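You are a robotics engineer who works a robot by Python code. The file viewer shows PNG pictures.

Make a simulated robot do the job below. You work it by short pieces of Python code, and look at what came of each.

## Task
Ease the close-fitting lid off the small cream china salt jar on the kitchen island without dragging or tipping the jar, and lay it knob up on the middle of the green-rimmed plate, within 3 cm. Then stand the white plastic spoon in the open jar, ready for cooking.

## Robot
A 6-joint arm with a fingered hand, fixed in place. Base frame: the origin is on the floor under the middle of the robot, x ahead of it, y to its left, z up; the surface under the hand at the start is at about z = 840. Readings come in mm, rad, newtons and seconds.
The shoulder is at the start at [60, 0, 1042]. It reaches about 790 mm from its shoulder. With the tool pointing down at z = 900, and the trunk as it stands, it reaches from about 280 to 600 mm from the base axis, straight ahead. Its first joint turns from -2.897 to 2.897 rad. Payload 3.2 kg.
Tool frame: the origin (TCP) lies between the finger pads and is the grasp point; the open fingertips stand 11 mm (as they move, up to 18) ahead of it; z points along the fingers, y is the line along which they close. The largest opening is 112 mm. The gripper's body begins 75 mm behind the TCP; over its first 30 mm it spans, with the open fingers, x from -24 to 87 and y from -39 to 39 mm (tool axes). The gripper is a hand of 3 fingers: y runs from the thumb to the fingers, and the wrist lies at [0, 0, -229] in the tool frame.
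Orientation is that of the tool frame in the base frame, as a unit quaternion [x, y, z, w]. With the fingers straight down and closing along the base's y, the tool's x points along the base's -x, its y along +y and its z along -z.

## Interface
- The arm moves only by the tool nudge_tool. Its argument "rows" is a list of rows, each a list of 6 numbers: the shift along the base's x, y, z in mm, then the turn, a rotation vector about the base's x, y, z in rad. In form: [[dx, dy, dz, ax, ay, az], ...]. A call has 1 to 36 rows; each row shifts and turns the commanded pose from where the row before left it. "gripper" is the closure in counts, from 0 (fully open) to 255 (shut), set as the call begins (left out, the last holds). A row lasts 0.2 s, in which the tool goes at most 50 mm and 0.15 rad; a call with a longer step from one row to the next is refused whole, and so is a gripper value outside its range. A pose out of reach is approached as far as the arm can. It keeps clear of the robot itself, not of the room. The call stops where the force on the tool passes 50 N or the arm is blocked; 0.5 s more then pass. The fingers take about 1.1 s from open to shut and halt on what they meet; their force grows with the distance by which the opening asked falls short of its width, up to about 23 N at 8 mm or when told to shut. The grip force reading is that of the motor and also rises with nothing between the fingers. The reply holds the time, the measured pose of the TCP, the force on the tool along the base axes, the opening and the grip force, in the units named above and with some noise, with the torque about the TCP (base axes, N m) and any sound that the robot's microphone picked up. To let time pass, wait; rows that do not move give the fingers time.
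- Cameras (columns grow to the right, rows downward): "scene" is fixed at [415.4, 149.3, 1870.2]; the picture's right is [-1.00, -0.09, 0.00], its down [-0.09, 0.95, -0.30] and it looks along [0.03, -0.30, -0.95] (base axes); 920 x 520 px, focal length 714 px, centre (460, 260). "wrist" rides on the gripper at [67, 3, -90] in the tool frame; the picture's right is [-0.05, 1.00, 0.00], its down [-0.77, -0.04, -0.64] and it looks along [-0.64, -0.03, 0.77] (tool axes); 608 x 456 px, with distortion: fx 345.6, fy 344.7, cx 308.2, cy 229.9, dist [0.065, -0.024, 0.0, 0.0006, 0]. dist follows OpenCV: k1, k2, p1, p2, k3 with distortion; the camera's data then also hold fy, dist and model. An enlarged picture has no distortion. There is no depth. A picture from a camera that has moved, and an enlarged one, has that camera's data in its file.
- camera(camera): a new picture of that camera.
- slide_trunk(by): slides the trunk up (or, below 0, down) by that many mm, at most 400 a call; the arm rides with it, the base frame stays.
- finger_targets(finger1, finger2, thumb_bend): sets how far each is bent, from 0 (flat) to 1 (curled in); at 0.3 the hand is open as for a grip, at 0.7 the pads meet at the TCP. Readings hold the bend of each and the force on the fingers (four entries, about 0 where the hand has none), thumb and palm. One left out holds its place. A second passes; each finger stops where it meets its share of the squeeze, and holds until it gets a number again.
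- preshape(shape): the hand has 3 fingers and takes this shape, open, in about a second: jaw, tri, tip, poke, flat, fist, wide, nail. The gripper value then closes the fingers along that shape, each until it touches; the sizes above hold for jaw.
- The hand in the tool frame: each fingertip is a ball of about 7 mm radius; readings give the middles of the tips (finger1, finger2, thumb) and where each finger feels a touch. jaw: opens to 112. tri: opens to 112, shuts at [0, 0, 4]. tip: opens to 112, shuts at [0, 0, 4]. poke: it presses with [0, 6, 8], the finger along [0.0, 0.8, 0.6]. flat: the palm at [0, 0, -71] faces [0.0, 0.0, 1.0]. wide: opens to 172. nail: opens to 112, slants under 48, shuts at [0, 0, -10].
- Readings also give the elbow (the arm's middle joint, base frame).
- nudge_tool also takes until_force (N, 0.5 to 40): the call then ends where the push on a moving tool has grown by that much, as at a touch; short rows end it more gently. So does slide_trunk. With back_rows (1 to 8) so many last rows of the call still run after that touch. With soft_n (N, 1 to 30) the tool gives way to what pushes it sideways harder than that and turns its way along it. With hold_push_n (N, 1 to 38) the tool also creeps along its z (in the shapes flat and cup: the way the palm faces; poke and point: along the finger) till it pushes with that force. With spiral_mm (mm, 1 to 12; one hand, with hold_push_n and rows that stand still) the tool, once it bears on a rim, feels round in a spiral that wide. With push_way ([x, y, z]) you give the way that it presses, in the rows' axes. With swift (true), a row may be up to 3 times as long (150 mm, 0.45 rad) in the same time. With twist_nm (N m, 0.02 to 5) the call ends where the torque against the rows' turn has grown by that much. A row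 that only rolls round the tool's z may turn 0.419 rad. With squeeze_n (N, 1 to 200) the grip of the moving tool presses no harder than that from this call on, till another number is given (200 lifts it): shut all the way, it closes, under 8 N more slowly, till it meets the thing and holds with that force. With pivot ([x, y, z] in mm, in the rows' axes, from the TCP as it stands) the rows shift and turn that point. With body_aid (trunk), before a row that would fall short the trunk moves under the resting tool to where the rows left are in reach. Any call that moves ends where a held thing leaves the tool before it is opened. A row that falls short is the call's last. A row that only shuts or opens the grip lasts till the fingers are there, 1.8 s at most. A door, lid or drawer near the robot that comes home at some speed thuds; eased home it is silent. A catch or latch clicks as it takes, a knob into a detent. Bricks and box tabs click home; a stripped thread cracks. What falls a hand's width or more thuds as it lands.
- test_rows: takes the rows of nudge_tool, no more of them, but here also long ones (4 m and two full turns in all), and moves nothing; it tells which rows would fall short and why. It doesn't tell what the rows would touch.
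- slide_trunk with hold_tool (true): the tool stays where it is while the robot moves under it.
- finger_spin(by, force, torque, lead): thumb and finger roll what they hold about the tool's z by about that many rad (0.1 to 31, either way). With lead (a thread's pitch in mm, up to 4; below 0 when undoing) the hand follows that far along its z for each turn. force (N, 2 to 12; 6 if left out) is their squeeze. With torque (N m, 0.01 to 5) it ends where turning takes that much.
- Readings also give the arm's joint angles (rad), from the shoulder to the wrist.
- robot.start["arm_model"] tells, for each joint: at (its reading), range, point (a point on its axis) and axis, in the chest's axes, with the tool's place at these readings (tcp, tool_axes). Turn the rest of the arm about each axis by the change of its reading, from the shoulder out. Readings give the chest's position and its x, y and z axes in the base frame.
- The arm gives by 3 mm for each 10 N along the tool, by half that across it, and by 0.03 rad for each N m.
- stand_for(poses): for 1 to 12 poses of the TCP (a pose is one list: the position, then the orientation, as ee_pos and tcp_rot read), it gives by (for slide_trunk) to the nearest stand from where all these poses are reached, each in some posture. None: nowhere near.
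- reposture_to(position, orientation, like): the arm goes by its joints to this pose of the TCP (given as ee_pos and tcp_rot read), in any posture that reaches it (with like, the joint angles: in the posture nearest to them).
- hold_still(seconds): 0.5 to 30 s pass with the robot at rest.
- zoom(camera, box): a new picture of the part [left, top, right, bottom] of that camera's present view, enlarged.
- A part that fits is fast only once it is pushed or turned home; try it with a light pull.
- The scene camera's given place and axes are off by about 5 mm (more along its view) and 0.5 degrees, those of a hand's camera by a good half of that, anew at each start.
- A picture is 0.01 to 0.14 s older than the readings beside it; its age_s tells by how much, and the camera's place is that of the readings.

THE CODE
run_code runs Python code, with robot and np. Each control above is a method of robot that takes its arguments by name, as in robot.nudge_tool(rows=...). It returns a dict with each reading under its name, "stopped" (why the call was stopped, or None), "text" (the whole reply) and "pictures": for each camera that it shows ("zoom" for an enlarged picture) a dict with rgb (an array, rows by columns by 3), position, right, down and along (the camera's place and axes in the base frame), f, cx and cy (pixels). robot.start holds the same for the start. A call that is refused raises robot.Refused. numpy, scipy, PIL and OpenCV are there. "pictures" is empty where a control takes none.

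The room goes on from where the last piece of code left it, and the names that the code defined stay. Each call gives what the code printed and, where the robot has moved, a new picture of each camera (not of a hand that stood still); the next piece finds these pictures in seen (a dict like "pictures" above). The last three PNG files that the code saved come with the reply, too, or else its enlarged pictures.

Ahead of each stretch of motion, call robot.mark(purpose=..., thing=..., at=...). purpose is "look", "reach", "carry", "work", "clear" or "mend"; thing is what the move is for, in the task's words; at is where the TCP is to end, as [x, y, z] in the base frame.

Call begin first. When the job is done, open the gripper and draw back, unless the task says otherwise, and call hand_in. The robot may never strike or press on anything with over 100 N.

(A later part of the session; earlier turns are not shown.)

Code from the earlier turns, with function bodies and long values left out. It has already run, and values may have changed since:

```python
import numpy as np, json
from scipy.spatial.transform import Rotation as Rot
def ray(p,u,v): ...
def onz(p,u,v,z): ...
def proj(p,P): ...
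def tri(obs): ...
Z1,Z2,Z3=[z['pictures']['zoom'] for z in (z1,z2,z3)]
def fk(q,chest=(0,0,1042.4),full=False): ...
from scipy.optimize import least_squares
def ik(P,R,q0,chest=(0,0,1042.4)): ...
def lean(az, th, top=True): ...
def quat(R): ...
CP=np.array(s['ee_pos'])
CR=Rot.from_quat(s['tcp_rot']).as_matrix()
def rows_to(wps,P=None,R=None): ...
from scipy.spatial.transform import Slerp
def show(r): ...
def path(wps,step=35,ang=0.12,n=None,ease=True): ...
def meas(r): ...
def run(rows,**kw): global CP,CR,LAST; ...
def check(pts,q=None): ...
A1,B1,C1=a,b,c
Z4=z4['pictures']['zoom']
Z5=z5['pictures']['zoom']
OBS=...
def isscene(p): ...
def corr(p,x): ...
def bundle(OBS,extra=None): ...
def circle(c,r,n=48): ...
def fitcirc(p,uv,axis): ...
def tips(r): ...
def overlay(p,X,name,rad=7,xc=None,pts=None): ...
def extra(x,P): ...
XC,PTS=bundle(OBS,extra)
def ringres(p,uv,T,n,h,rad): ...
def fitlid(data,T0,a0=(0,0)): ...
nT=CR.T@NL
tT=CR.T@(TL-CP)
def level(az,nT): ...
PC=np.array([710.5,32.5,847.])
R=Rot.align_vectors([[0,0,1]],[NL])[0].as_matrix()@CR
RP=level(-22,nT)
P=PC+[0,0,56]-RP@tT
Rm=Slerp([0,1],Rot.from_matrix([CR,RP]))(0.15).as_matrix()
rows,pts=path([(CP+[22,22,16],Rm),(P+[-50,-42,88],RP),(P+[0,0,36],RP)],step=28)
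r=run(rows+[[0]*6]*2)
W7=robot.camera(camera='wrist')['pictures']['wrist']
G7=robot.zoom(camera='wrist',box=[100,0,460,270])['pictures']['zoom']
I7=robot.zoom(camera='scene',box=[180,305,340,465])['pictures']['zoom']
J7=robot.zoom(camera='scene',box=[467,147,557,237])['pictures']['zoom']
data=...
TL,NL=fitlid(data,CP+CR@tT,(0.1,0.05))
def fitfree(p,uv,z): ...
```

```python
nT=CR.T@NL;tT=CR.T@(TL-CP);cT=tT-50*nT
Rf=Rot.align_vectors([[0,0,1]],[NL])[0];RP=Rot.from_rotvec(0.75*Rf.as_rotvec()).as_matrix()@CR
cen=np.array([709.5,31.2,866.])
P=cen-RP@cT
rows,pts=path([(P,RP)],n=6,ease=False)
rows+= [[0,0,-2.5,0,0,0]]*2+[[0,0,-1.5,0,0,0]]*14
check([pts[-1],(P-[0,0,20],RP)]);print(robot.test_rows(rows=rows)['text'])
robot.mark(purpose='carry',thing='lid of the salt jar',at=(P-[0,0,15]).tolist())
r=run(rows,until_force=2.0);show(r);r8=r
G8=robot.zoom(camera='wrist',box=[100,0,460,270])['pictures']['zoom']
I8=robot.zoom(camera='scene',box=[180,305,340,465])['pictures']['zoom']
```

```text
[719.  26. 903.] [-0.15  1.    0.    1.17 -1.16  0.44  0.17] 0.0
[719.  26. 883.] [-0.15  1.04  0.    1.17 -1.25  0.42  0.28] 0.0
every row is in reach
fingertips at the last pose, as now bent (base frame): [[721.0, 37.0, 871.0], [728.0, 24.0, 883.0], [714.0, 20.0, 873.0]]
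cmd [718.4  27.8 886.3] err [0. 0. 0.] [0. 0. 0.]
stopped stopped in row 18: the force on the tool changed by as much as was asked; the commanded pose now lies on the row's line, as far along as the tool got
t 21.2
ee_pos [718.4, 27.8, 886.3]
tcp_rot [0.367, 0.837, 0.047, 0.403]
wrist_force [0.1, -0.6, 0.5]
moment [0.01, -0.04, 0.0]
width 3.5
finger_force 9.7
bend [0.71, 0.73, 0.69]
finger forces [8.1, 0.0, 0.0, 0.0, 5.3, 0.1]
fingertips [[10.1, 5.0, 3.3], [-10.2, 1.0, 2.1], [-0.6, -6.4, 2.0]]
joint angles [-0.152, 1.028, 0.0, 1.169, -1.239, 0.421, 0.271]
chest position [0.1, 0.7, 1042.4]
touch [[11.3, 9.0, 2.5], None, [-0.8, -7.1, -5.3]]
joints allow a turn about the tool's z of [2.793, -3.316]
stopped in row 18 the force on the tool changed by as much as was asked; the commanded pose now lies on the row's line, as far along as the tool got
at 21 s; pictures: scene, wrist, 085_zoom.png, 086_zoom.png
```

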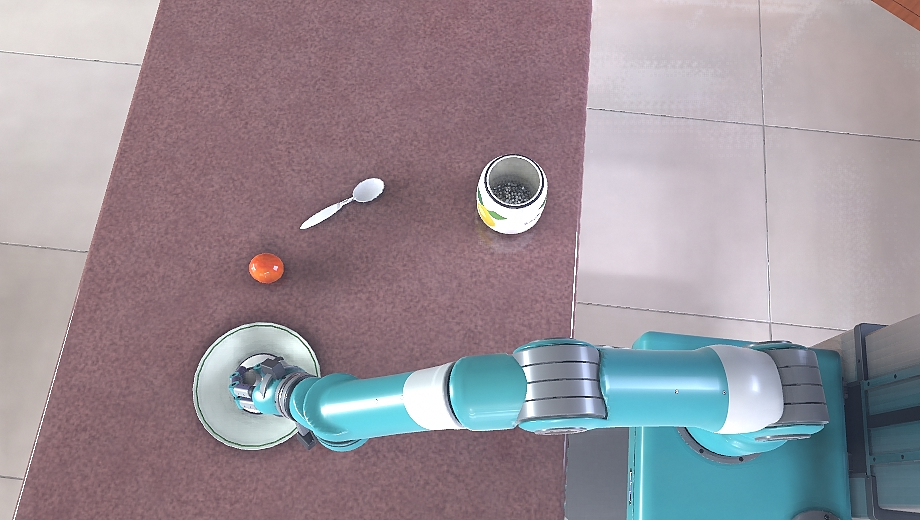

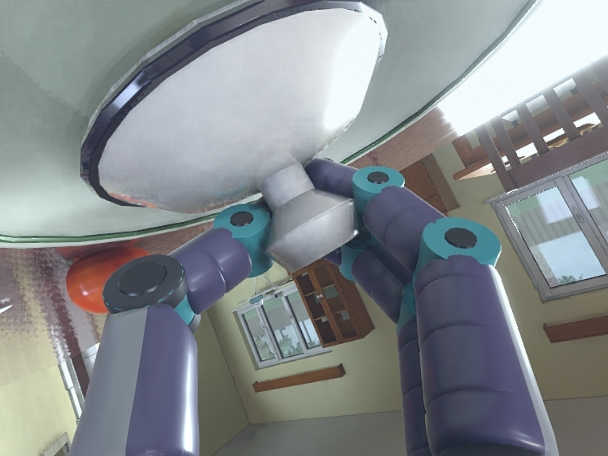

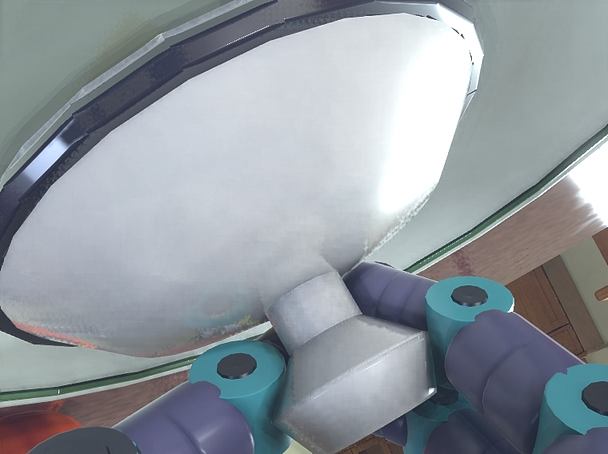

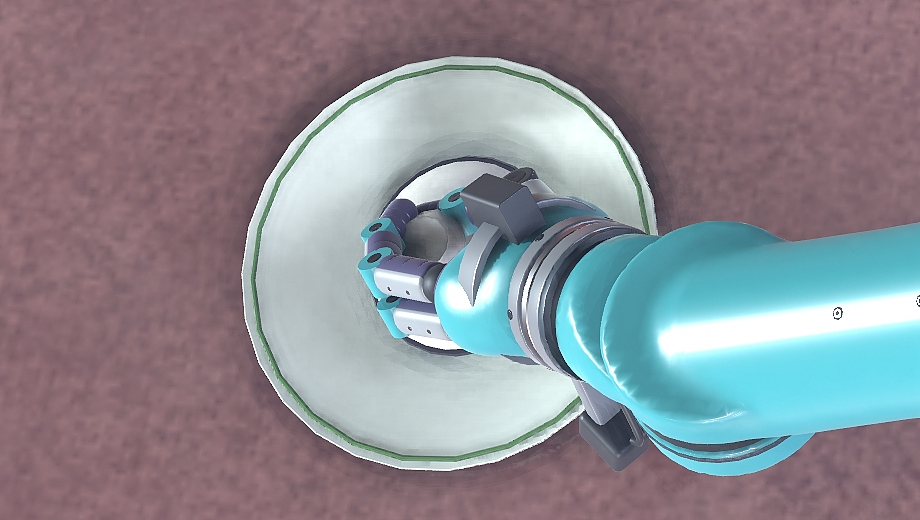

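```python
data=[(G8,[(0,272),(13,235),(55,185),(125,125),(205,70),(290,35),(365,16),(420,14),(455,30),(470,58),(470,88),(0,305),(18,329),(60,344)],-41,41.3),
 (I8,[(385,208),(405,183),(435,167),(470,161),(500,166)],-41,41.3),
 (G8,[(275,421),(300,400),(335,375),(380,350),(425,333)],-8.3,15.1),
 (G8,[(267,312),(280,297),(300,284),(320,274),(335,272)],-24.2,7.2),
 (G8,[(375,429),(432,394)],0,11.1)]
TL,NL=fitlid(data,CP+CR@tT,(0.02,0.02))
print('tool frame',CR.T@(TL-CP),CR.T@NL,'centre',TL-50*NL)
def leanxy(az,tx,ty):
    # camera side toward az; fingers lean tx toward it, and ty so that the two-finger side is the lower
    R=lean(az,tx,True);return R@Rot.from_euler('x',ty,degrees=True).as_matrix()
RD=leanxy(-25,23,8);print(RD,RD@[0,1,0])
bowl=np.array([598.2,-286.5,850.]);F2T=np.array([-10.2,32,3.8])
PD=bowl-RD@F2T;print(PD,PD+RD@[10,32,4],PD+RD@[0,-33,3])
print(Rot.from_matrix(RD@CR.T).as_rotvec()*57.3)
up=[(CP+[0,0,2],CR),(CP+[0,0,5],CR),(CP+[-1,0,11],CR),(CP+[-3,0,22],CR),(CP+[-7,-1,38],CR)]
rows0=[[0]*6]+rows_to(up)
sv=CP.copy();CP=up[-1][0]
Rm=Slerp([0,1],Rot.from_matrix([CR,RD]))
rows1,pts=path([(CP+[-20,-25,32],Rm(0.13).as_matrix()),(np.array([625,-205,960.]),Rm(0.8).as_matrix()),(PD+[-8,4,50],RD)],step=35,ang=0.135)
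CP=sv
check(pts);print(len(rows0+rows1),robot.test_rows(rows=rows0+rows1)['text'])
for p,R in pts[:8]:print((p+R@[87,0,-80]).round(0),(p+R@[0,-35,3]).round(0))
```

```text
top [710.89  30.67 900.47] n [0.13 0.04 0.99] tilt 7.718452055698432 rms 0.6495280225396672
tool frame [ -4.16   3.06 -15.45] [-0.66  0.47 -0.58] centre [704.42  28.87 850.93]
[[ 0.83 -0.37  0.41]
 [-0.39 -0.92 -0.04]
 [ 0.39 -0.13 -0.91]] [-0.37 -0.92 -0.13]
[ 616.97 -260.87  861.55] [ 615.13 -294.37  857.71] [ 630.38 -230.61  863.04]
[  93.41  -14.79 -127.3 ]
[709.  24. 929.] [-0.15  0.92  0.    1.23 -1.12  0.46  0.17] 0.0
[703.  18. 941.] [-0.15  0.88  0.    1.24 -1.08  0.5   0.2 ] 0.0
[696.   8. 953.] [-0.14  0.84  0.    1.26 -1.04  0.54  0.25] 0.0
[689.  -2. 957.] [-0.13  0.82  0.    1.27 -1.01  0.56  0.33] 0.0
[684. -14. 957.] [-0.11  0.81  0.    1.28 -0.98  0.58  0.41] 0.0
[678. -26. 958.] [-0.09  0.8   0.    1.28 -0.94  0.6   0.47] 0.0
[673. -40. 958.] [-0.06  0.79  0.    1.29 -0.89  0.62  0.53] 0.0
[668. -55. 958.] [-0.03  0.78  0.    1.28 -0.83  0.64  0.57] 0.0
[663. -70. 959.] [ 0.    0.78  0.    1.28 -0.77  0.65  0.61] 0.0
[658. -85. 959.] [ 0.04  0.77  0.    1.27 -0.71  0.67  0.65] 0.0
[ 654. -101.  959.] [ 0.07  0.77  0.    1.25 -0.65  0.7   0.67] 0.0
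[ 649. -117.  960.] [ 0.11  0.78  0.    1.23 -0.58  0.72  0.7 ] 0.0
[ 645. -133.  960.] [ 0.15  0.78  0.    1.21 -0.52  0.75  0.72] 0.0
[ 641. -149.  960.] [ 0.19  0.79  0.    1.18 -0.46  0.79  0.75] 0.0
[ 637. -164.  960.] [ 0.23  0.8   0.    1.15 -0.4   0.82  0.77] 0.0
[ 633. -179.  960.] [ 0.27  0.81  0.    1.11 -0.35  0.86  0.8 ] 0.0
[ 629. -193.  960.] [ 0.31  0.83  0.    1.08 -0.3   0.91  0.84] 0.0
[ 624. -207.  960.] [ 0.35  0.84  0.    1.04 -0.26  0.95  0.88] 0.0
[ 620. -220.  955.] [ 0.39  0.87  0.    1.01 -0.21  0.97  0.93] 0.0
[ 617. -232.  943.] [ 0.43  0.89  0.    1.   -0.15  0.98  0.98] 0.0
[ 613. -244.  928.] [ 0.46  0.93  0.    0.99 -0.1   0.97  1.04] 0.0
[ 610. -253.  917.] [ 0.49  0.96  0.    0.98 -0.05  0.96  1.08] 0.0
[ 609. -257.  912.] [ 0.5   0.97  0.    0.97 -0.03  0.96  1.1 ] 0.0
29 every row is in reach
fingertips at the last pose, as now bent (base frame): [[617.0, -267.0, 912.0], [601.0, -256.0, 905.0], [612.0, -252.0, 910.0]]
[619. 101. 929.] [690.  -1. 913.]
[620. 102. 944.] [682.  -5. 923.]
[622. 100. 962.] [673. -10. 934.]
[625.  96. 972.] [665. -17. 936.]
[630.  89. 980.] [658. -24. 935.]
[635.  79. 988.] [652. -32. 935.]
[641.  67. 996.] [647. -42. 934.]
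[ 646.   52. 1004.] [642. -52. 935.]
at 21 s; pictures: scene, wrist
```

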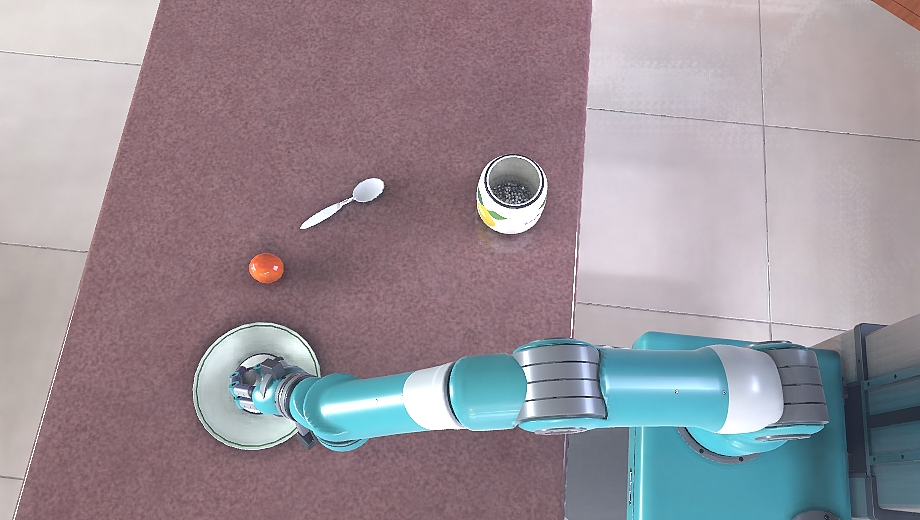

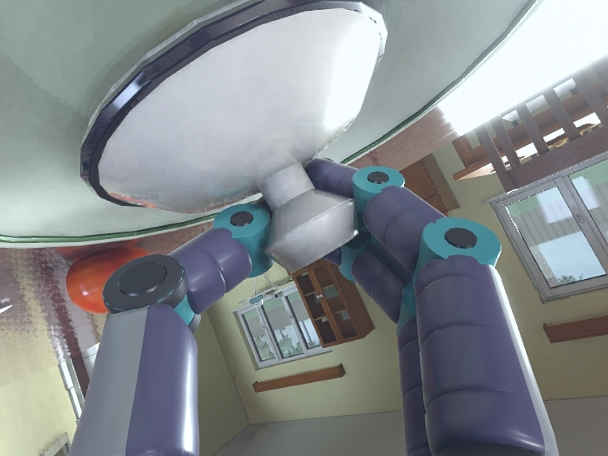

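```python
robot.mark(purpose='carry',thing='lid of the salt jar',at=(CP+[0,0,-2]).tolist())
r=run([[0,0,-0.7,0,0,0]]*3+[[0]*6],squeeze_n=2);show(r)
d=[[0,0,2],[0,-0.5,3.5],[0,-1,4],[-1,-2,7],[-2,-3,11],[-3,-5,14]]
robot.mark(purpose='clear',thing='lid of the salt jar',at=(CP+np.sum(d,0)).tolist())
r=run([x+[0,0,0] for x in d],gripper=140);show(r);r9=r
I9=robot.zoom(camera='scene',box=[180,305,340,465])['pictures']['zoom']
```

```text
cmd [718.4  27.8 884.2] err [ 0.  -1.7  0.4] [-0.04 -0.1  -0.01]
stopped None
t 22.4
ee_pos [718.4, 26.1, 884.6]
tcp_rot [0.367, 0.837, 0.047, 0.404]
wrist_force [-0.9, -1.7, 1.8]
moment [0.04, -0.08, -0.01]
width 4.8
finger_force 2.8
bend [0.7, 0.71, 0.68]
finger forces [2.8, 0.1, 0.0, 0.0, 3.4, 0.0]
fingertips [[10.1, 5.9, 4.2], [-9.8, 4.5, 2.8], [0.7, -9.4, 2.0]]
joint angles [-0.152, 1.031, 0.0, 1.171, -1.253, 0.419, 0.284]
chest position [-0.2, 0.7, 1042.4]
touch [[12.9, 5.3, 9.9], None, [2.1, -10.3, 1.9]]
joints allow a turn about the tool's z of [2.618, -3.316]
cmd [712.4  16.3 925.7] err [ 0.  -1.5  0.7] [-0.1   0.04 -0.05]
stopped None
t 24.1
ee_pos [712.4, 14.8, 926.4]
tcp_rot [0.367, 0.837, 0.046, 0.403]
wrist_force [0.5, -0.1, 0.0]
moment [-0.03, -0.03, 0.01]
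width 50.5
finger_force 0.0
bend [0.52, 0.52, 0.52]
finger forces [0.0, 0.0, 0.0, 0.0, 0.1, 0.0]
fingertips [[10.1, 31.9, 4.6], [-10.5, 31.4, 4.2], [-0.2, -33.4, 2.9]]
joint angles [-0.131, 0.925, 0.0, 1.222, -1.112, 0.433, 0.113]
chest position [0.2, 0.7, 1042.4]
joints allow a turn about the tool's z of [2.793, -3.142]
at 24 s; pictures: scene, wrist, 092_zoom.png
```

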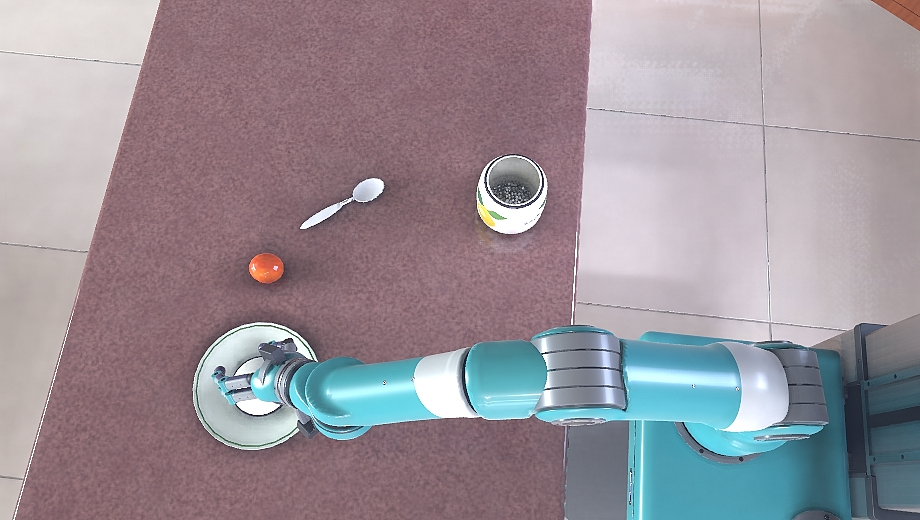

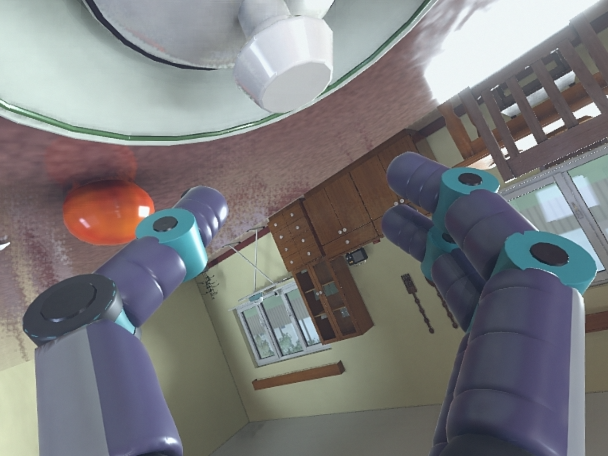

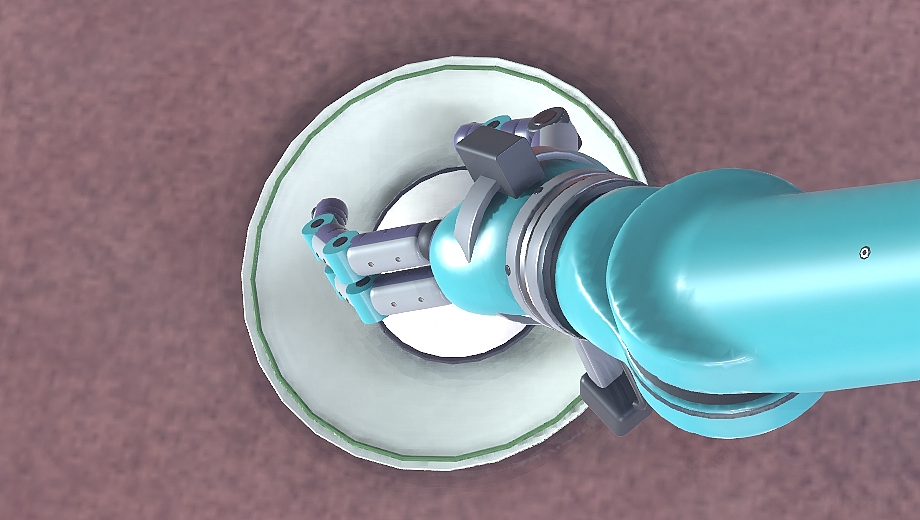

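```python
CP=CP+[0,-1.2,0.3]
Rm=Slerp([0,1],Rot.from_matrix([CR,RD]))
rows,pts=path([(CP+[-20,-25,30],Rm(0.13).as_matrix()),(np.array([625,-205,955.]),Rm(0.8).as_matrix()),(PD+[-5,3,38],RD)],step=35,ang=0.135)
print(len(rows),robot.test_rows(rows=rows)['text'])
robot.mark(purpose='reach',thing='white plastic spoon',at=PD.tolist())
r=run(rows+[[0]*6]*2);show(r);r10=r
W10=robot.camera(camera='wrist')['pictures']['wrist']
print(proj(corr(W10,XC),np.array([PTS[k] for k in ('bowl','j1','j2','tip')])))
I10=robot.zoom(camera='scene',box=[180,305,340,465])['pictures']['zoom']
J10=robot.zoom(camera='scene',box=[285,130,445,250])['pictures']['zoom']
```

```text
23 every row is in reach
fingertips at the last pose, as now bent (base frame): [[611.0, -292.0, 895.0], [594.0, -284.0, 887.0], [625.0, -228.0, 901.0]]
cmd [ 611.97 -257.87  899.55] err [ 0.43 -0.73 -1.55] [-0.26  0.15  0.42]
stopped None
t 29.2
ee_pos [612.4, -258.6, 898.0]
tcp_rot [0.958, -0.194, 0.208, -0.022]
wrist_force [-0.7, -0.4, 0.1]
moment [0.0, 0.01, 0.02]
width 50.5
finger_force 0.0
bend [0.52, 0.52, 0.52]
finger forces [0.0, 0.0, 0.0, 0.0, 0.0, 0.1]
fingertips [[10.1, 31.9, 4.6], [-10.5, 31.4, 4.2], [-0.2, -33.4, 2.9]]
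joint angles [0.499, 1.0, 0.0, 0.953, -0.023, 0.944, 1.096]
chest position [0.1, 0.5, 1042.4]
mean force [0.43, 0.07, 0.15]
joints allow a turn about the tool's z of [1.92, -4.014]
[[395.61 186.43]
 [349.06 163.38]
 [299.18 134.98]
 [159.28  52.99]]
at 29 s; pictures: scene, wrist, 097_zoom.png, 098_zoom.png
```

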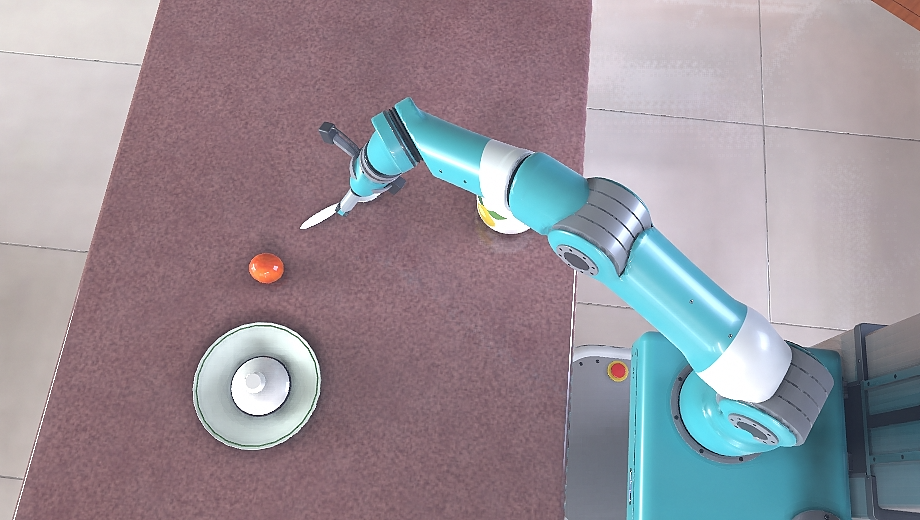

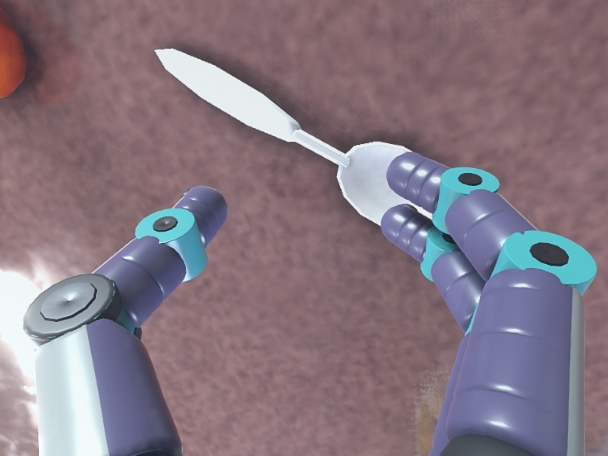

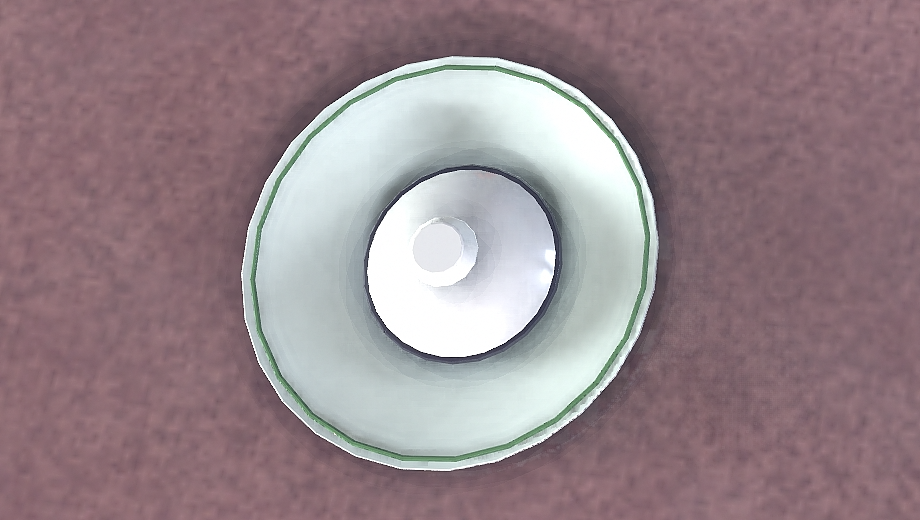

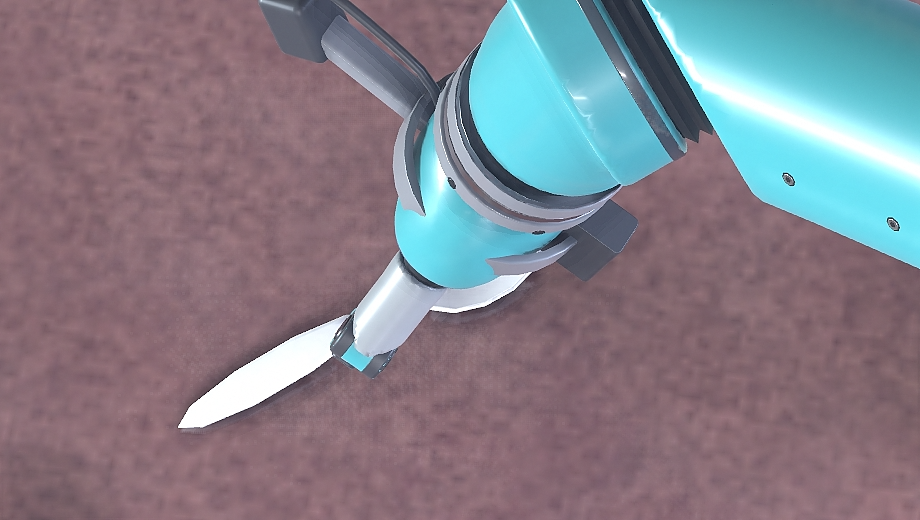

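```python
K10=robot.zoom(camera='wrist',box=[140,30,420,240])['pictures']['zoom']
L10=robot.zoom(camera='wrist',box=[280,110,440,230])['pictures']['zoom']
data=[(I10,[(367,270),(375,228),(402,192),(440,172),(475,168),(515,182),(545,215),(556,255),(545,300),(515,338),(470,357),(430,355),(392,335),(372,303)],-41,41.3),
 (I10,[(413,248),(420,229),(440,222),(457,230),(463,247),(456,265),(437,272),(419,265)],0,11.1)]
TL,NL=fitlid(data,np.array([707,31,896.]),(0.02,0.02));print('lid centre',TL-41*NL)
```

```text
top [707.01  30.73 890.2 ] n [-0.02 -0.01  1.  ] tilt 1.3259533694943832 rms 0.5018684741741031
lid centre [707.89  31.09 849.21]
at 29 s; pictures: 100_zoom.png, 101_zoom.png
```

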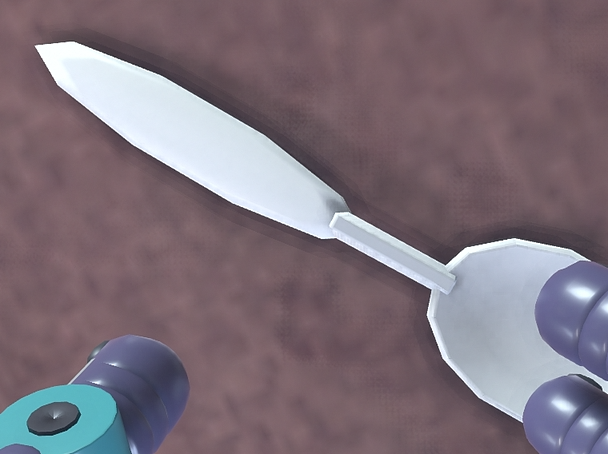

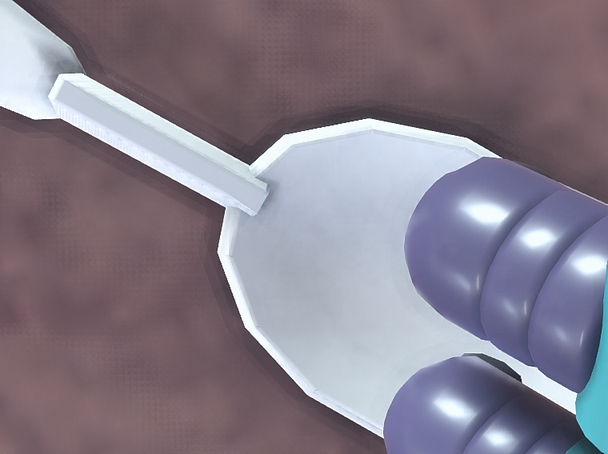

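```python
OBS['tip']=[(Z2,226,408.5),(B1,538,294),(Z5,379,296),(K10,35,46),(J10,178.5,427.5)]
OBS['j1']=[(Z2,517,245),(B1,228,222),(L10,261,200)]
OBS['j2']=[(Z2,436,279),(B1,318,260),(L10,59,90)]
XC,PTS=bundle(OBS,extra)
for k in ('tip','j1','j2'):
    print(k,[np.round(proj(corr(p,XC),PTS[k])[0]-[u,v],1) for p,u,v in OBS[k]])
zb=PTS['j1'][2]-1
bp=[(286,134),(371,119),(466,137),(219,252),(246,326),(309,395),(384,436),(501,158)]
Q=np.array([onz(corr(L10,XC),u,v,zb) for u,v in bp])
Q2=np.array([onz(corr(Z2,XC),u,v,zb) for u,v in [(500,229),(512,196),(538,173),(570,154),(607,146),(640,150),(661,166),(665,191),(654,218),(629,245),(594,264),(557,271),(526,267)]])
ax=PTS['tip']-PTS['j1'];ax[2]=0;ax/=np.linalg.norm(ax);sd=np.array([-ax[1],ax[0],0]);print(ax,np.degrees(np.arctan2(ax[1],ax[0])))
loc=lambda X:np.stack([(X-PTS['j1'])@ax,(X-PTS['j1'])@sd,X[...,2]],-1)
print(loc(Q));print(loc(Q2));print(loc(np.array([PTS['j2'],PTS['tip']])))
H=np.array([onz(corr(K10,XC),u,v,z) for u,v,z in [(75,42,846),(57,86,846),(163,76,847),(133,144,847),(268,137,849),(232,203,849),(344,200,851),(322,239,851)]]);print(loc(H))
```

```text
cams [ 0.32 -2.21 -5.93  0.4   0.14 -0.79 -0.08  1.55  2.93  0.04  0.07 -0.02] cost 14.475347089561447
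knob [ 376.98 -283.91  983.59] [0.56 0.6  0.85]
bowl [ 598.84 -285.84  844.88] [0.77 0.86 1.7 ]
j1 [ 616.37 -271.09  846.85] [0.51 0.5  1.29]
j2 [ 637.43 -255.21  851.98] [0.53 0.49 1.28]
tip [ 694.73 -210.53  843.9 ] [0.56 0.53 1.1 ]
tomato [ 729.16 -138.04  857.84] [0.6  0.74 0.82]
pc [708.95  33.56 848.4 ] [1.36 0.9  2.58]
ph [710.15  38.15 848.88] [1.37 0.9  2.57]
tip [array([-0.5,  0.4]), array([3. , 0.1]), array([-2.5,  0.3]), array([1.6, 1.2]), array([-0.6, -0.1])]
j1 [array([ 0.2, -0.9]), array([ 2. , -2.4]), array([-1.5, -0.3])]
j2 [array([0.7, 0.1]), array([2.1, 0.9]), array([ 0.6, -2.3])]
[0.79 0.61 0.  ] 37.69844766805451
[[  1.11  -7.97 845.85]
 [ -6.6  -14.16 845.85]
 [-17.11 -17.63 845.85]
 [  1.07   7.9  845.85]
 [ -6.32  14.14 845.85]
 [-17.4   17.75 845.85]
 [-28.01  17.58 845.85]
 [-21.84 -17.54 845.85]]
[[  1.89  -7.52 845.85]
 [ -6.42 -15.09 845.85]
 [-16.78 -17.62 845.85]
 [-28.09 -18.06 845.85]
 [-38.95 -14.53 845.85]
 [-46.82  -8.17 845.85]
 [-49.62  -0.27 845.85]
 [-46.58   7.51 845.85]
 [-39.37  13.48 845.85]
 [-28.61  17.22 845.85]
 [-16.62  17.13 845.85]
 [ -6.06  13.33 845.85]
 [  1.22   7.36 845.85]]
[[ 26.37  -0.32 851.98]
 [ 99.04  -0.   843.9 ]]
[[ 90.72  -4.87 846.  ]
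 [ 91.17   4.59 846.  ]
 [ 71.12  -7.68 847.  ]
 [ 71.66   7.09 847.  ]
 [ 46.31  -7.61 849.  ]
 [ 47.41   7.27 849.  ]
 [ 26.89  -4.46 851.  ]
 [ 27.32   4.32 851.  ]]
at 29 s; pictures: none, as the robot has not moved
```

```python
F2T=np.array([-10.3,31.6,4.2])
tgt=np.array([599.6,-284.1,855.])
P=tgt-CR@F2T-np.array([0.3,-0.4,-0.8])
robot.mark(purpose='reach',thing='white plastic spoon',at=(P-[0,0,6]).tolist())
rows,pts=path([(P,CR)],n=7,ease=False)
rows+=[[0,0,-1.5,0,0,0]]*2+[[0,0,-1,0,0,0]]*8
r=run(rows,until_force=1.5);show(r);r11=r;print(tips(r))
K11=robot.zoom(camera='wrist',box=[240,90,520,300])['pictures']['zoom']
```

```text
cmd [ 618.  -259.1  864.7] err [0. 0. 0.] [0. 0. 0.]
stopped stopped in row 11: the force on the tool changed by as much as was asked; the commanded pose now lies on the row's line, as far along as the tool got
t 31.8
ee_pos [618.0, -259.1, 864.7]
tcp_rot [0.958, -0.194, 0.208, -0.022]
wrist_force [-1.3, 0.2, 0.4]
moment [-0.01, 0.0, -0.01]
width 50.6
finger_force 0.0
bend [0.52, 0.52, 0.52]
finger forces [0.0, 0.4, 0.0, 0.0, 0.0, 0.0]
fingertips [[10.1, 31.9, 4.6], [-10.5, 31.4, 4.2], [-0.2, -33.4, 2.9]]
joint angles [0.494, 1.075, 0.0, 0.929, 0.003, 0.883, 1.103]
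chest position [-0.0, 0.6, 1042.4]
touch [None, [-14.2, 32.8, 11.3], None]
joints allow a turn about the tool's z of [1.92, -4.014]
stopped in row 11 the force on the tool changed by as much as was asked; the commanded pose now lies on the row's line, as far along as the tool got
[[ 616.76 -292.59  860.52]
 [ 599.52 -284.26  852.91]
 [ 631.13 -228.28  866.08]]
at 32 s; pictures: scene, wrist, 103_zoom.png
```

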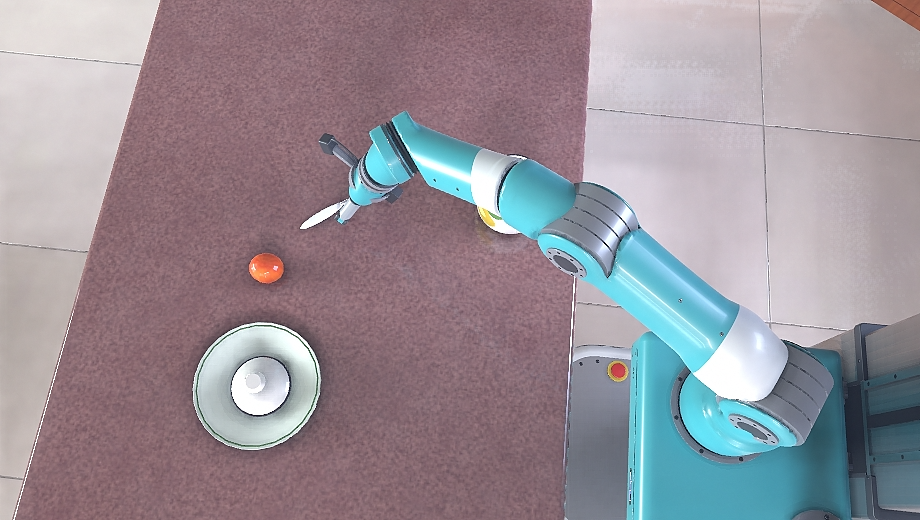

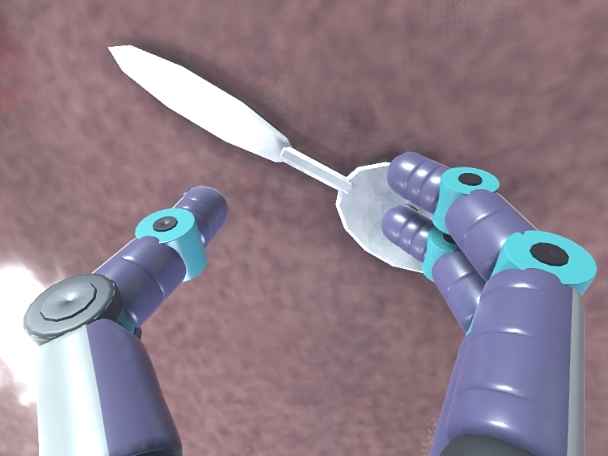

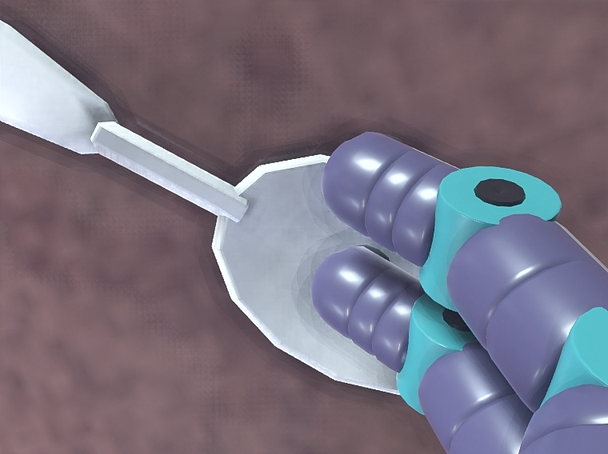

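```python
dv=np.array([np.cos(np.radians(143)),np.sin(np.radians(143)),0])
st=[0,0,2,4,7,10]+[13]*8+[10,7,4,2]
print(sum(st))
rows=[list(dv*a)+[0,0,0] for a in st]
print(robot.test_rows(rows=rows)['text'])
robot.mark(purpose='work',thing='white plastic spoon',at=(CP+dv*sum(st)).tolist())
r=run(rows,hold_push_n=2,push_way=[0,0,-1]);show(r);r12=r;print(tips(r));print(r['text'])
W12=robot.camera(camera='wrist')['pictures']['wrist']
J12=robot.zoom(camera='scene',box=[340,170,500,290])['pictures']['zoom']
```

```text
150
every row is in reach
fingertips at the last pose, as now bent (base frame): [[496.0, -202.0, 862.0], [479.0, -195.0, 854.0], [511.0, -138.0, 867.0]]
cmd [ 498.2  -168.83  864.7 ] err [-1.2  -0.27 -5.  ] [ 0.15 -0.27  0.15]
stopped None
t 35.9
ee_pos [497.0, -169.1, 859.7]
tcp_rot [0.958, -0.193, 0.21, -0.024]
wrist_force [1.4, -1.6, 4.6]
moment [-0.14, 0.07, 0.05]
width 50.6
finger_force 0.0
bend [0.52, 0.52, 0.52]
finger forces [0.0, 4.6, 0.1, 0.0, 0.0, 0.0]
fingertips [[10.1, 31.9, 4.6], [-10.5, 31.4, 4.2], [-0.2, -33.4, 2.9]]
joint angles [0.436, 0.627, 0.0, 1.899, 0.518, 0.297, 0.908]
chest position [-0.1, 0.6, 1042.5]
touch [None, [-14.1, 33.3, 13.1], None]
joints allow a turn about the tool's z of [2.094, -3.84]
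[[ 495.87 -202.59  855.43]
 [ 478.64 -194.28  847.76]
 [ 510.04 -138.25  861.23]]
t: 35.9
ee_pos: [497.0, -169.1, 859.7]
tcp_rot: [0.958, -0.193, 0.21, -0.024]
wrist_force: [1.4, -1.6, 4.6]
moment: [-0.14, 0.07, 0.05]
width: 50.6
finger_force: 0.0
shape: jaw
bend: [0.52, 0.52, 0.52]
finger forces: [0.0, 4.6, 0.1, 0.0, 0.0, 0.0]
fingertips: [[10.1, 31.9, 4.6], [-10.5, 31.4, 4.2], [-0.2, -33.4, 2.9]]
touch: [-, [-14.1, 33.3, 13.1], -]
joint angles: [0.436, 0.627, 0.0, 1.899, 0.518, 0.297, 0.908]
elbow: [241.9, -84.5, 1260.4]
joints allow a turn about the tool's z of: [2.094, -3.84]
trunk travel left (down, up): [-525.0, 65.0]
chest position: [-0.1, 0.6, 1042.5]
chest axes: [[1.0, -0.0001, 0.0002], [0.0001, 1.0, 0.0], [-0.0002, 0.0, 1.0]]
at 36 s; pictures: scene, wrist, 108_zoom.png
```

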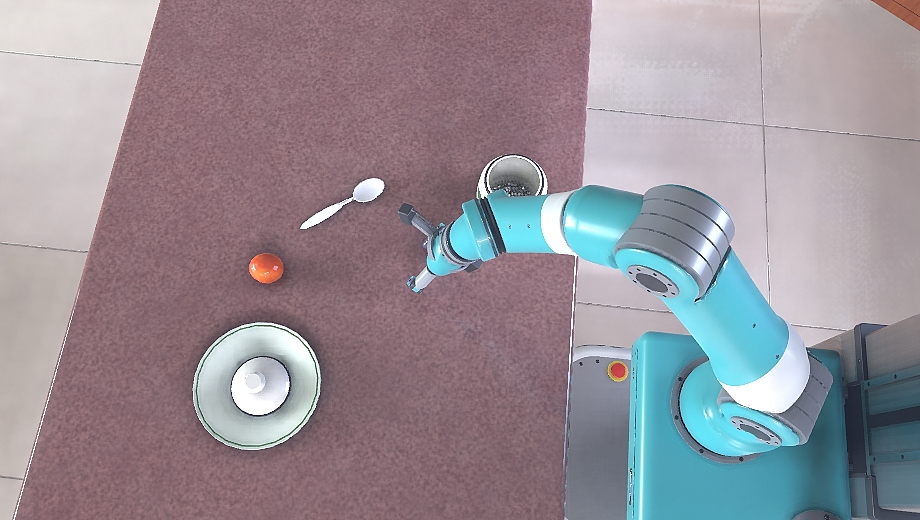

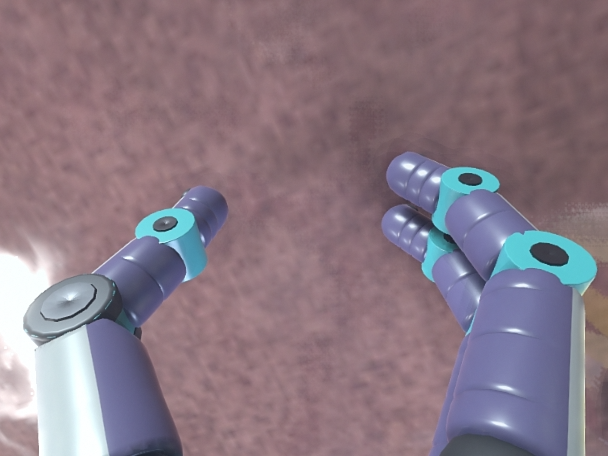

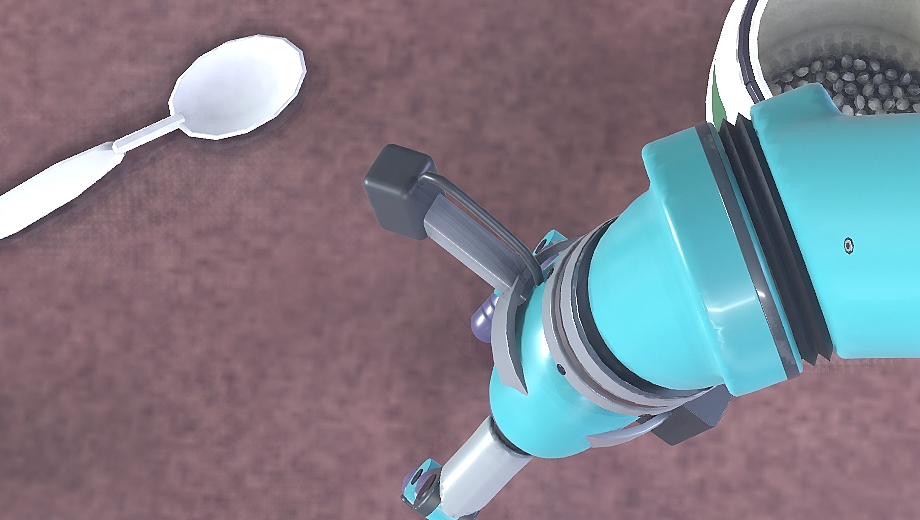

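```python
M12=robot.zoom(camera='scene',box=[285,150,405,250])['pictures']['zoom']
print(onz(corr(J12,XC),183,119,846.85),onz(corr(J12,XC),116,146,852),PTS['j1'],PTS['j2'])
# jar inside
print('mouth',fitcirc(J7,[(326,185),(335,130),(375,85),(425,64),(480,60),(540,77),(590,115),(620,175),(612,240),(570,298),(490,330),(420,321),(350,265)],PTS['knob']))
print('rim outer',fitcirc(J7,[(302,160),(330,100),(400,52),(465,40),(540,54),(610,100),(640,160)],PTS['knob']))
for uv in [(460,210),(400,214),(520,228),(360,235),(560,262)]:
    print(uv,[(z,round(float(np.linalg.norm(onz(corr(J7,XC),*uv,z)[:2]-PTS['knob'][:2])),1)) for z in (845,855,865,875)])
for uv in [(455,502),(400,495),(520,487)]:
    print(uv,[(z,round(float(np.linalg.norm(onz(corr(J7,XC),*uv,z)[:2]-PTS['knob'][:2])),1)) for z in (841,850,860,870)])
```

```text
[ 616.12 -270.32  846.85] [ 637.28 -255.29  852.  ] [ 616.37 -271.09  846.85] [ 637.43 -255.21  851.98]
mouth (array([938.9 ,  36.84]), np.float64(1.2039229159875475))
rim outer (array([935.86,  43.66]), np.float64(0.6463850158452544))
(460, 210) [(845, 37.8), (855, 33.2), (865, 28.7), (875, 24.1)]
(400, 214) [(845, 38.1), (855, 34.1), (865, 30.3), (875, 26.7)]
(520, 228) [(845, 38.4), (855, 34.2), (865, 30.0), (875, 26.0)]
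(360, 235) [(845, 37.6), (855, 34.6), (865, 31.9), (875, 29.6)]
(560, 262) [(845, 38.6), (855, 35.3), (865, 32.3), (875, 29.6)]
(455, 502) [(841, 45.8), (850, 49.1), (860, 52.7), (870, 56.4)]
(400, 495) [(841, 45.7), (850, 49.0), (860, 52.8), (870, 56.5)]
(520, 487) [(841, 45.7), (850, 48.4), (860, 51.5), (870, 54.7)]
at 36 s; pictures: 110_zoom.png
```

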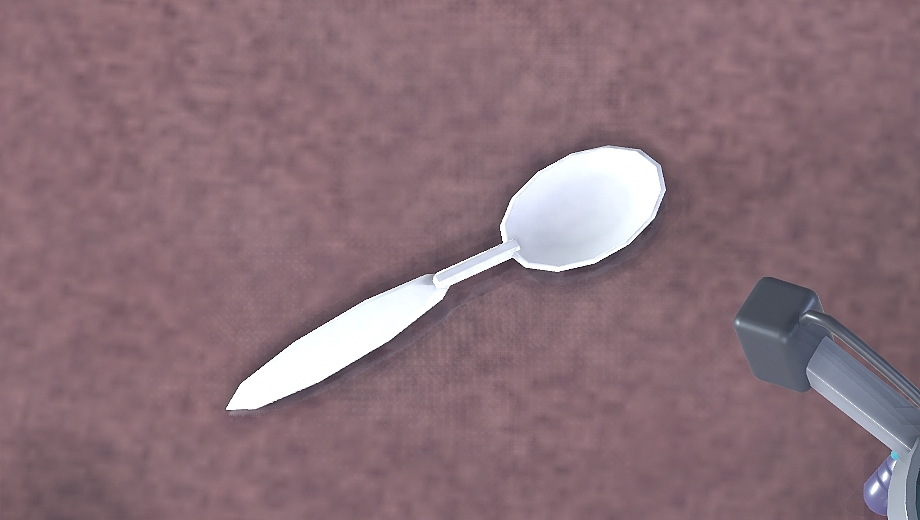

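```python
CP=np.array([497.6,-169.0,859.5])
j1=np.array([616.3,-270.8,0]);hook=j1+13*ax-14*sd
RH=leanxy(-25,28,8)
def fp(xy,z,R): return np.array([xy[0],xy[1],z])-R@F2T
Rm=Slerp([0,1],Rot.from_matrix([CR,RH]))
t0=CP+CR@F2T
wps=[(fp(t0[:2]+[6,-4],864,CR),CR),(fp(hook[:2]+[-25,14],878,Rm(.9).as_matrix()),Rm(.9).as_matrix()),(fp(hook[:2],864,RH),RH),(fp(hook[:2],854,RH),RH)]
rows,pts=path(wps,step=20)
check(pts[-4:]);print(len(rows),robot.test_rows(rows=rows)['text'])
print([np.round(p+R@F2T) for p,R in pts])
robot.mark(purpose='mend',thing='white plastic spoon',at=fp(hook,848,RH).tolist())
r=run(rows+[[0]*6]*2);show(r);print(tips(r));r13=r
K13=robot.zoom(camera='wrist',box=[240,90,520,300])['pictures']['zoom']
overlay(K13,tips(r),'a.png',pts=np.array([PTS['j1'],PTS['j2'],[hook[0],hook[1],847]]))
```

```text
[ 629. -235.  890.] [0.45 0.97 0.   1.08 0.06 0.73 1.17] 0.0
[ 648. -245.  884.] [0.45 1.08 0.   0.89 0.01 0.82 1.17] 0.0
[ 653. -248.  874.] [0.45 1.12 0.   0.83 0.01 0.83 1.17] 0.0
[ 653. -248.  866.] [0.45 1.13 0.   0.84 0.02 0.81 1.17] 0.0
12 every row is in reach
fingertips at the last pose, as now bent (base frame): [[651.0, -282.0, 863.0], [635.0, -274.0, 854.0], [666.0, -218.0, 868.0]]
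[array([ 481., -196.,  855.]), array([ 487., -199.,  865.]), array([ 499., -206.,  869.]), array([ 515., -214.,  872.]), array([ 533., -223.,  874.]), array([ 553., -232.,  876.]), array([ 574., -242.,  877.]), array([ 593., -251.,  878.]), array([ 611., -260.,  878.]), array([ 630., -271.,  871.]), array([ 635., -274.,  861.]), array([ 635., -274.,  854.])]
cmd [ 652.73 -248.24  866.39] err [-0.03  1.64 -0.99] [-0.02 -0.21 -0.01]
stopped None
t 38.9
ee_pos [652.7, -246.6, 865.4]
tcp_rot [0.948, -0.193, 0.252, -0.014]
wrist_force [-0.6, 0.2, 0.1]
moment [0.0, -0.01, 0.0]
width 50.3
finger_force 0.1
bend [0.52, 0.52, 0.52]
finger forces [0.1, 0.1, 0.0, 0.0, 0.0, 0.0]
fingertips [[10.1, 31.9, 4.6], [-10.5, 31.4, 4.2], [-0.2, -33.4, 2.9]]
joint angles [0.449, 1.129, 0.0, 0.846, 0.024, 0.803, 1.169]
chest position [0.1, 0.6, 1042.4]
mean force [-0.12, 0.03, 0.04]
joints allow a turn about the tool's z of [1.745, -4.189]
[[ 651.54 -280.2   862.21]
 [ 635.07 -272.03  852.88]
 [ 665.93 -215.83  866.91]]
at 39 s; pictures: scene, wrist, a.png
```

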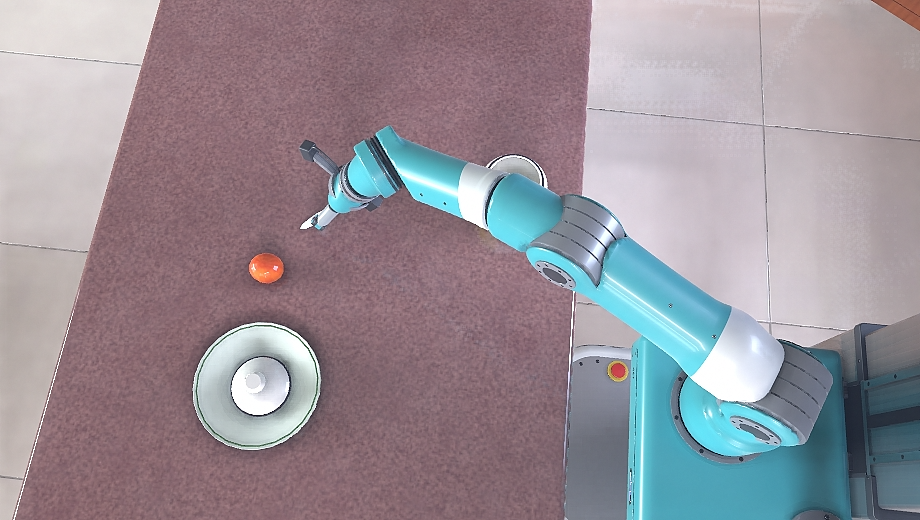

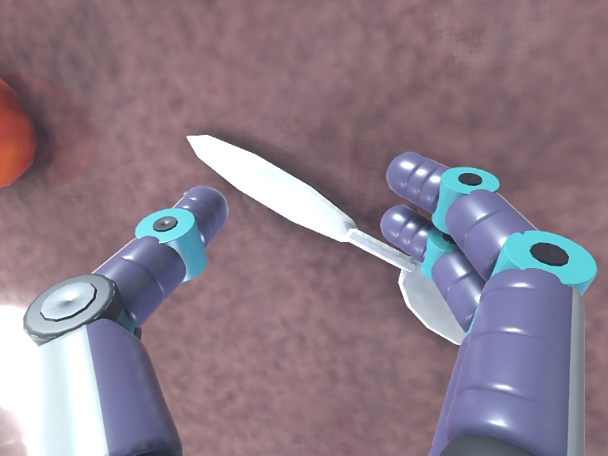

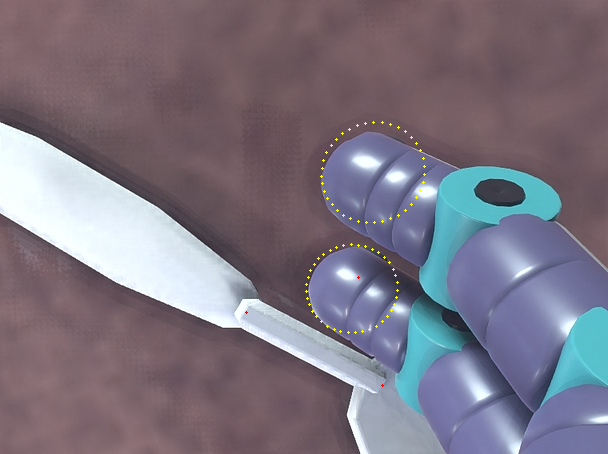

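```python
robot.mark(purpose='reach',thing='white plastic spoon',at=(CP-[0,0,5]).tolist())
r=run([[0,0,-1.5,0,0,0]]*2+[[0,0,-0.7,0,0,0]]*8,until_force=2.5);show(r);print(tips(r))
t0=CP+CR@F2T
if r['stopped'] and t0[2]<850:
    dv=np.array([np.cos(np.radians(146)),np.sin(np.radians(146)),0])
    def dragpose(sv,z): 
        R=leanxy(-25,28-13*sv/150,8);return fp((t0+dv*sv)[:2],z,R),R
    ZD=t0[2]+0.7
    pts=[dragpose(a,ZD) for a in (0.5,2.5,5.5,9.5,15,22,29,35)]
    robot.mark(purpose='work',thing='white plastic spoon',at=dragpose(150,ZD)[0].tolist())
    r=run(rows_to(pts));show(r);print(tips(r))
```

```text
cmd [ 652.4 -247.8  860. ] err [0. 0. 0.] [0. 0. 0.]
stopped stopped in row 10: the force on the tool changed by as much as was asked; the commanded pose now lies on the row's line, as far along as the tool got
t 41.4
ee_pos [652.4, -247.8, 860.0]
tcp_rot [0.948, -0.193, 0.251, -0.013]
wrist_force [0.0, 0.0, 2.3]
moment [-0.07, 0.07, 0.0]
width 50.0
finger_force 0.0
bend [0.52, 0.52, 0.52]
finger forces [0.1, 2.5, 0.0, 0.0, 0.1, 0.0]
fingertips [[10.1, 31.9, 4.6], [-10.3, 31.0, 5.2], [-0.2, -33.4, 2.9]]
joint angles [0.449, 1.14, 0.0, 0.845, 0.026, 0.792, 1.171]
chest position [-0.1, 0.7, 1042.4]
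touch [None, [-14.4, 31.8, 12.2], None]
joints allow a turn about the tool's z of [1.745, -4.189]
stopped in row 10 the force on the tool changed by as much as was asked; the commanded pose now lies on the row's line, as far along as the tool got
[[ 651.21 -281.41  856.86]
 [ 635.52 -273.01  846.83]
 [ 665.65 -217.04  861.44]]
cmd [ 623.97 -228.51  860.44] err [1.03 0.81 0.46] [ 0.57 -0.09  0.14]
stopped None
t 43.5
ee_pos [625.0, -227.7, 860.9]
tcp_rot [0.954, -0.196, 0.225, -0.025]
wrist_force [-0.9, -0.2, 0.7]
moment [0.02, 0.04, 0.02]
width 50.5
finger_force 0.1
bend [0.52, 0.52, 0.52]
finger forces [0.0, 0.3, 0.0, 0.0, 0.0, 0.1]
fingertips [[10.1, 31.9, 4.6], [-10.1, 32.1, 3.5], [-0.2, -33.4, 2.9]]
joint angles [0.44, 1.019, 0.0, 1.077, 0.068, 0.728, 1.173]
chest position [0.1, 0.6, 1042.4]
joints allow a turn about the tool's z of [1.745, -4.189]
[[ 623.75 -261.19  856.67]
 [ 606.59 -253.54  849.16]
 [ 638.23 -196.95  862.75]]
at 43 s; pictures: scene, wrist
```

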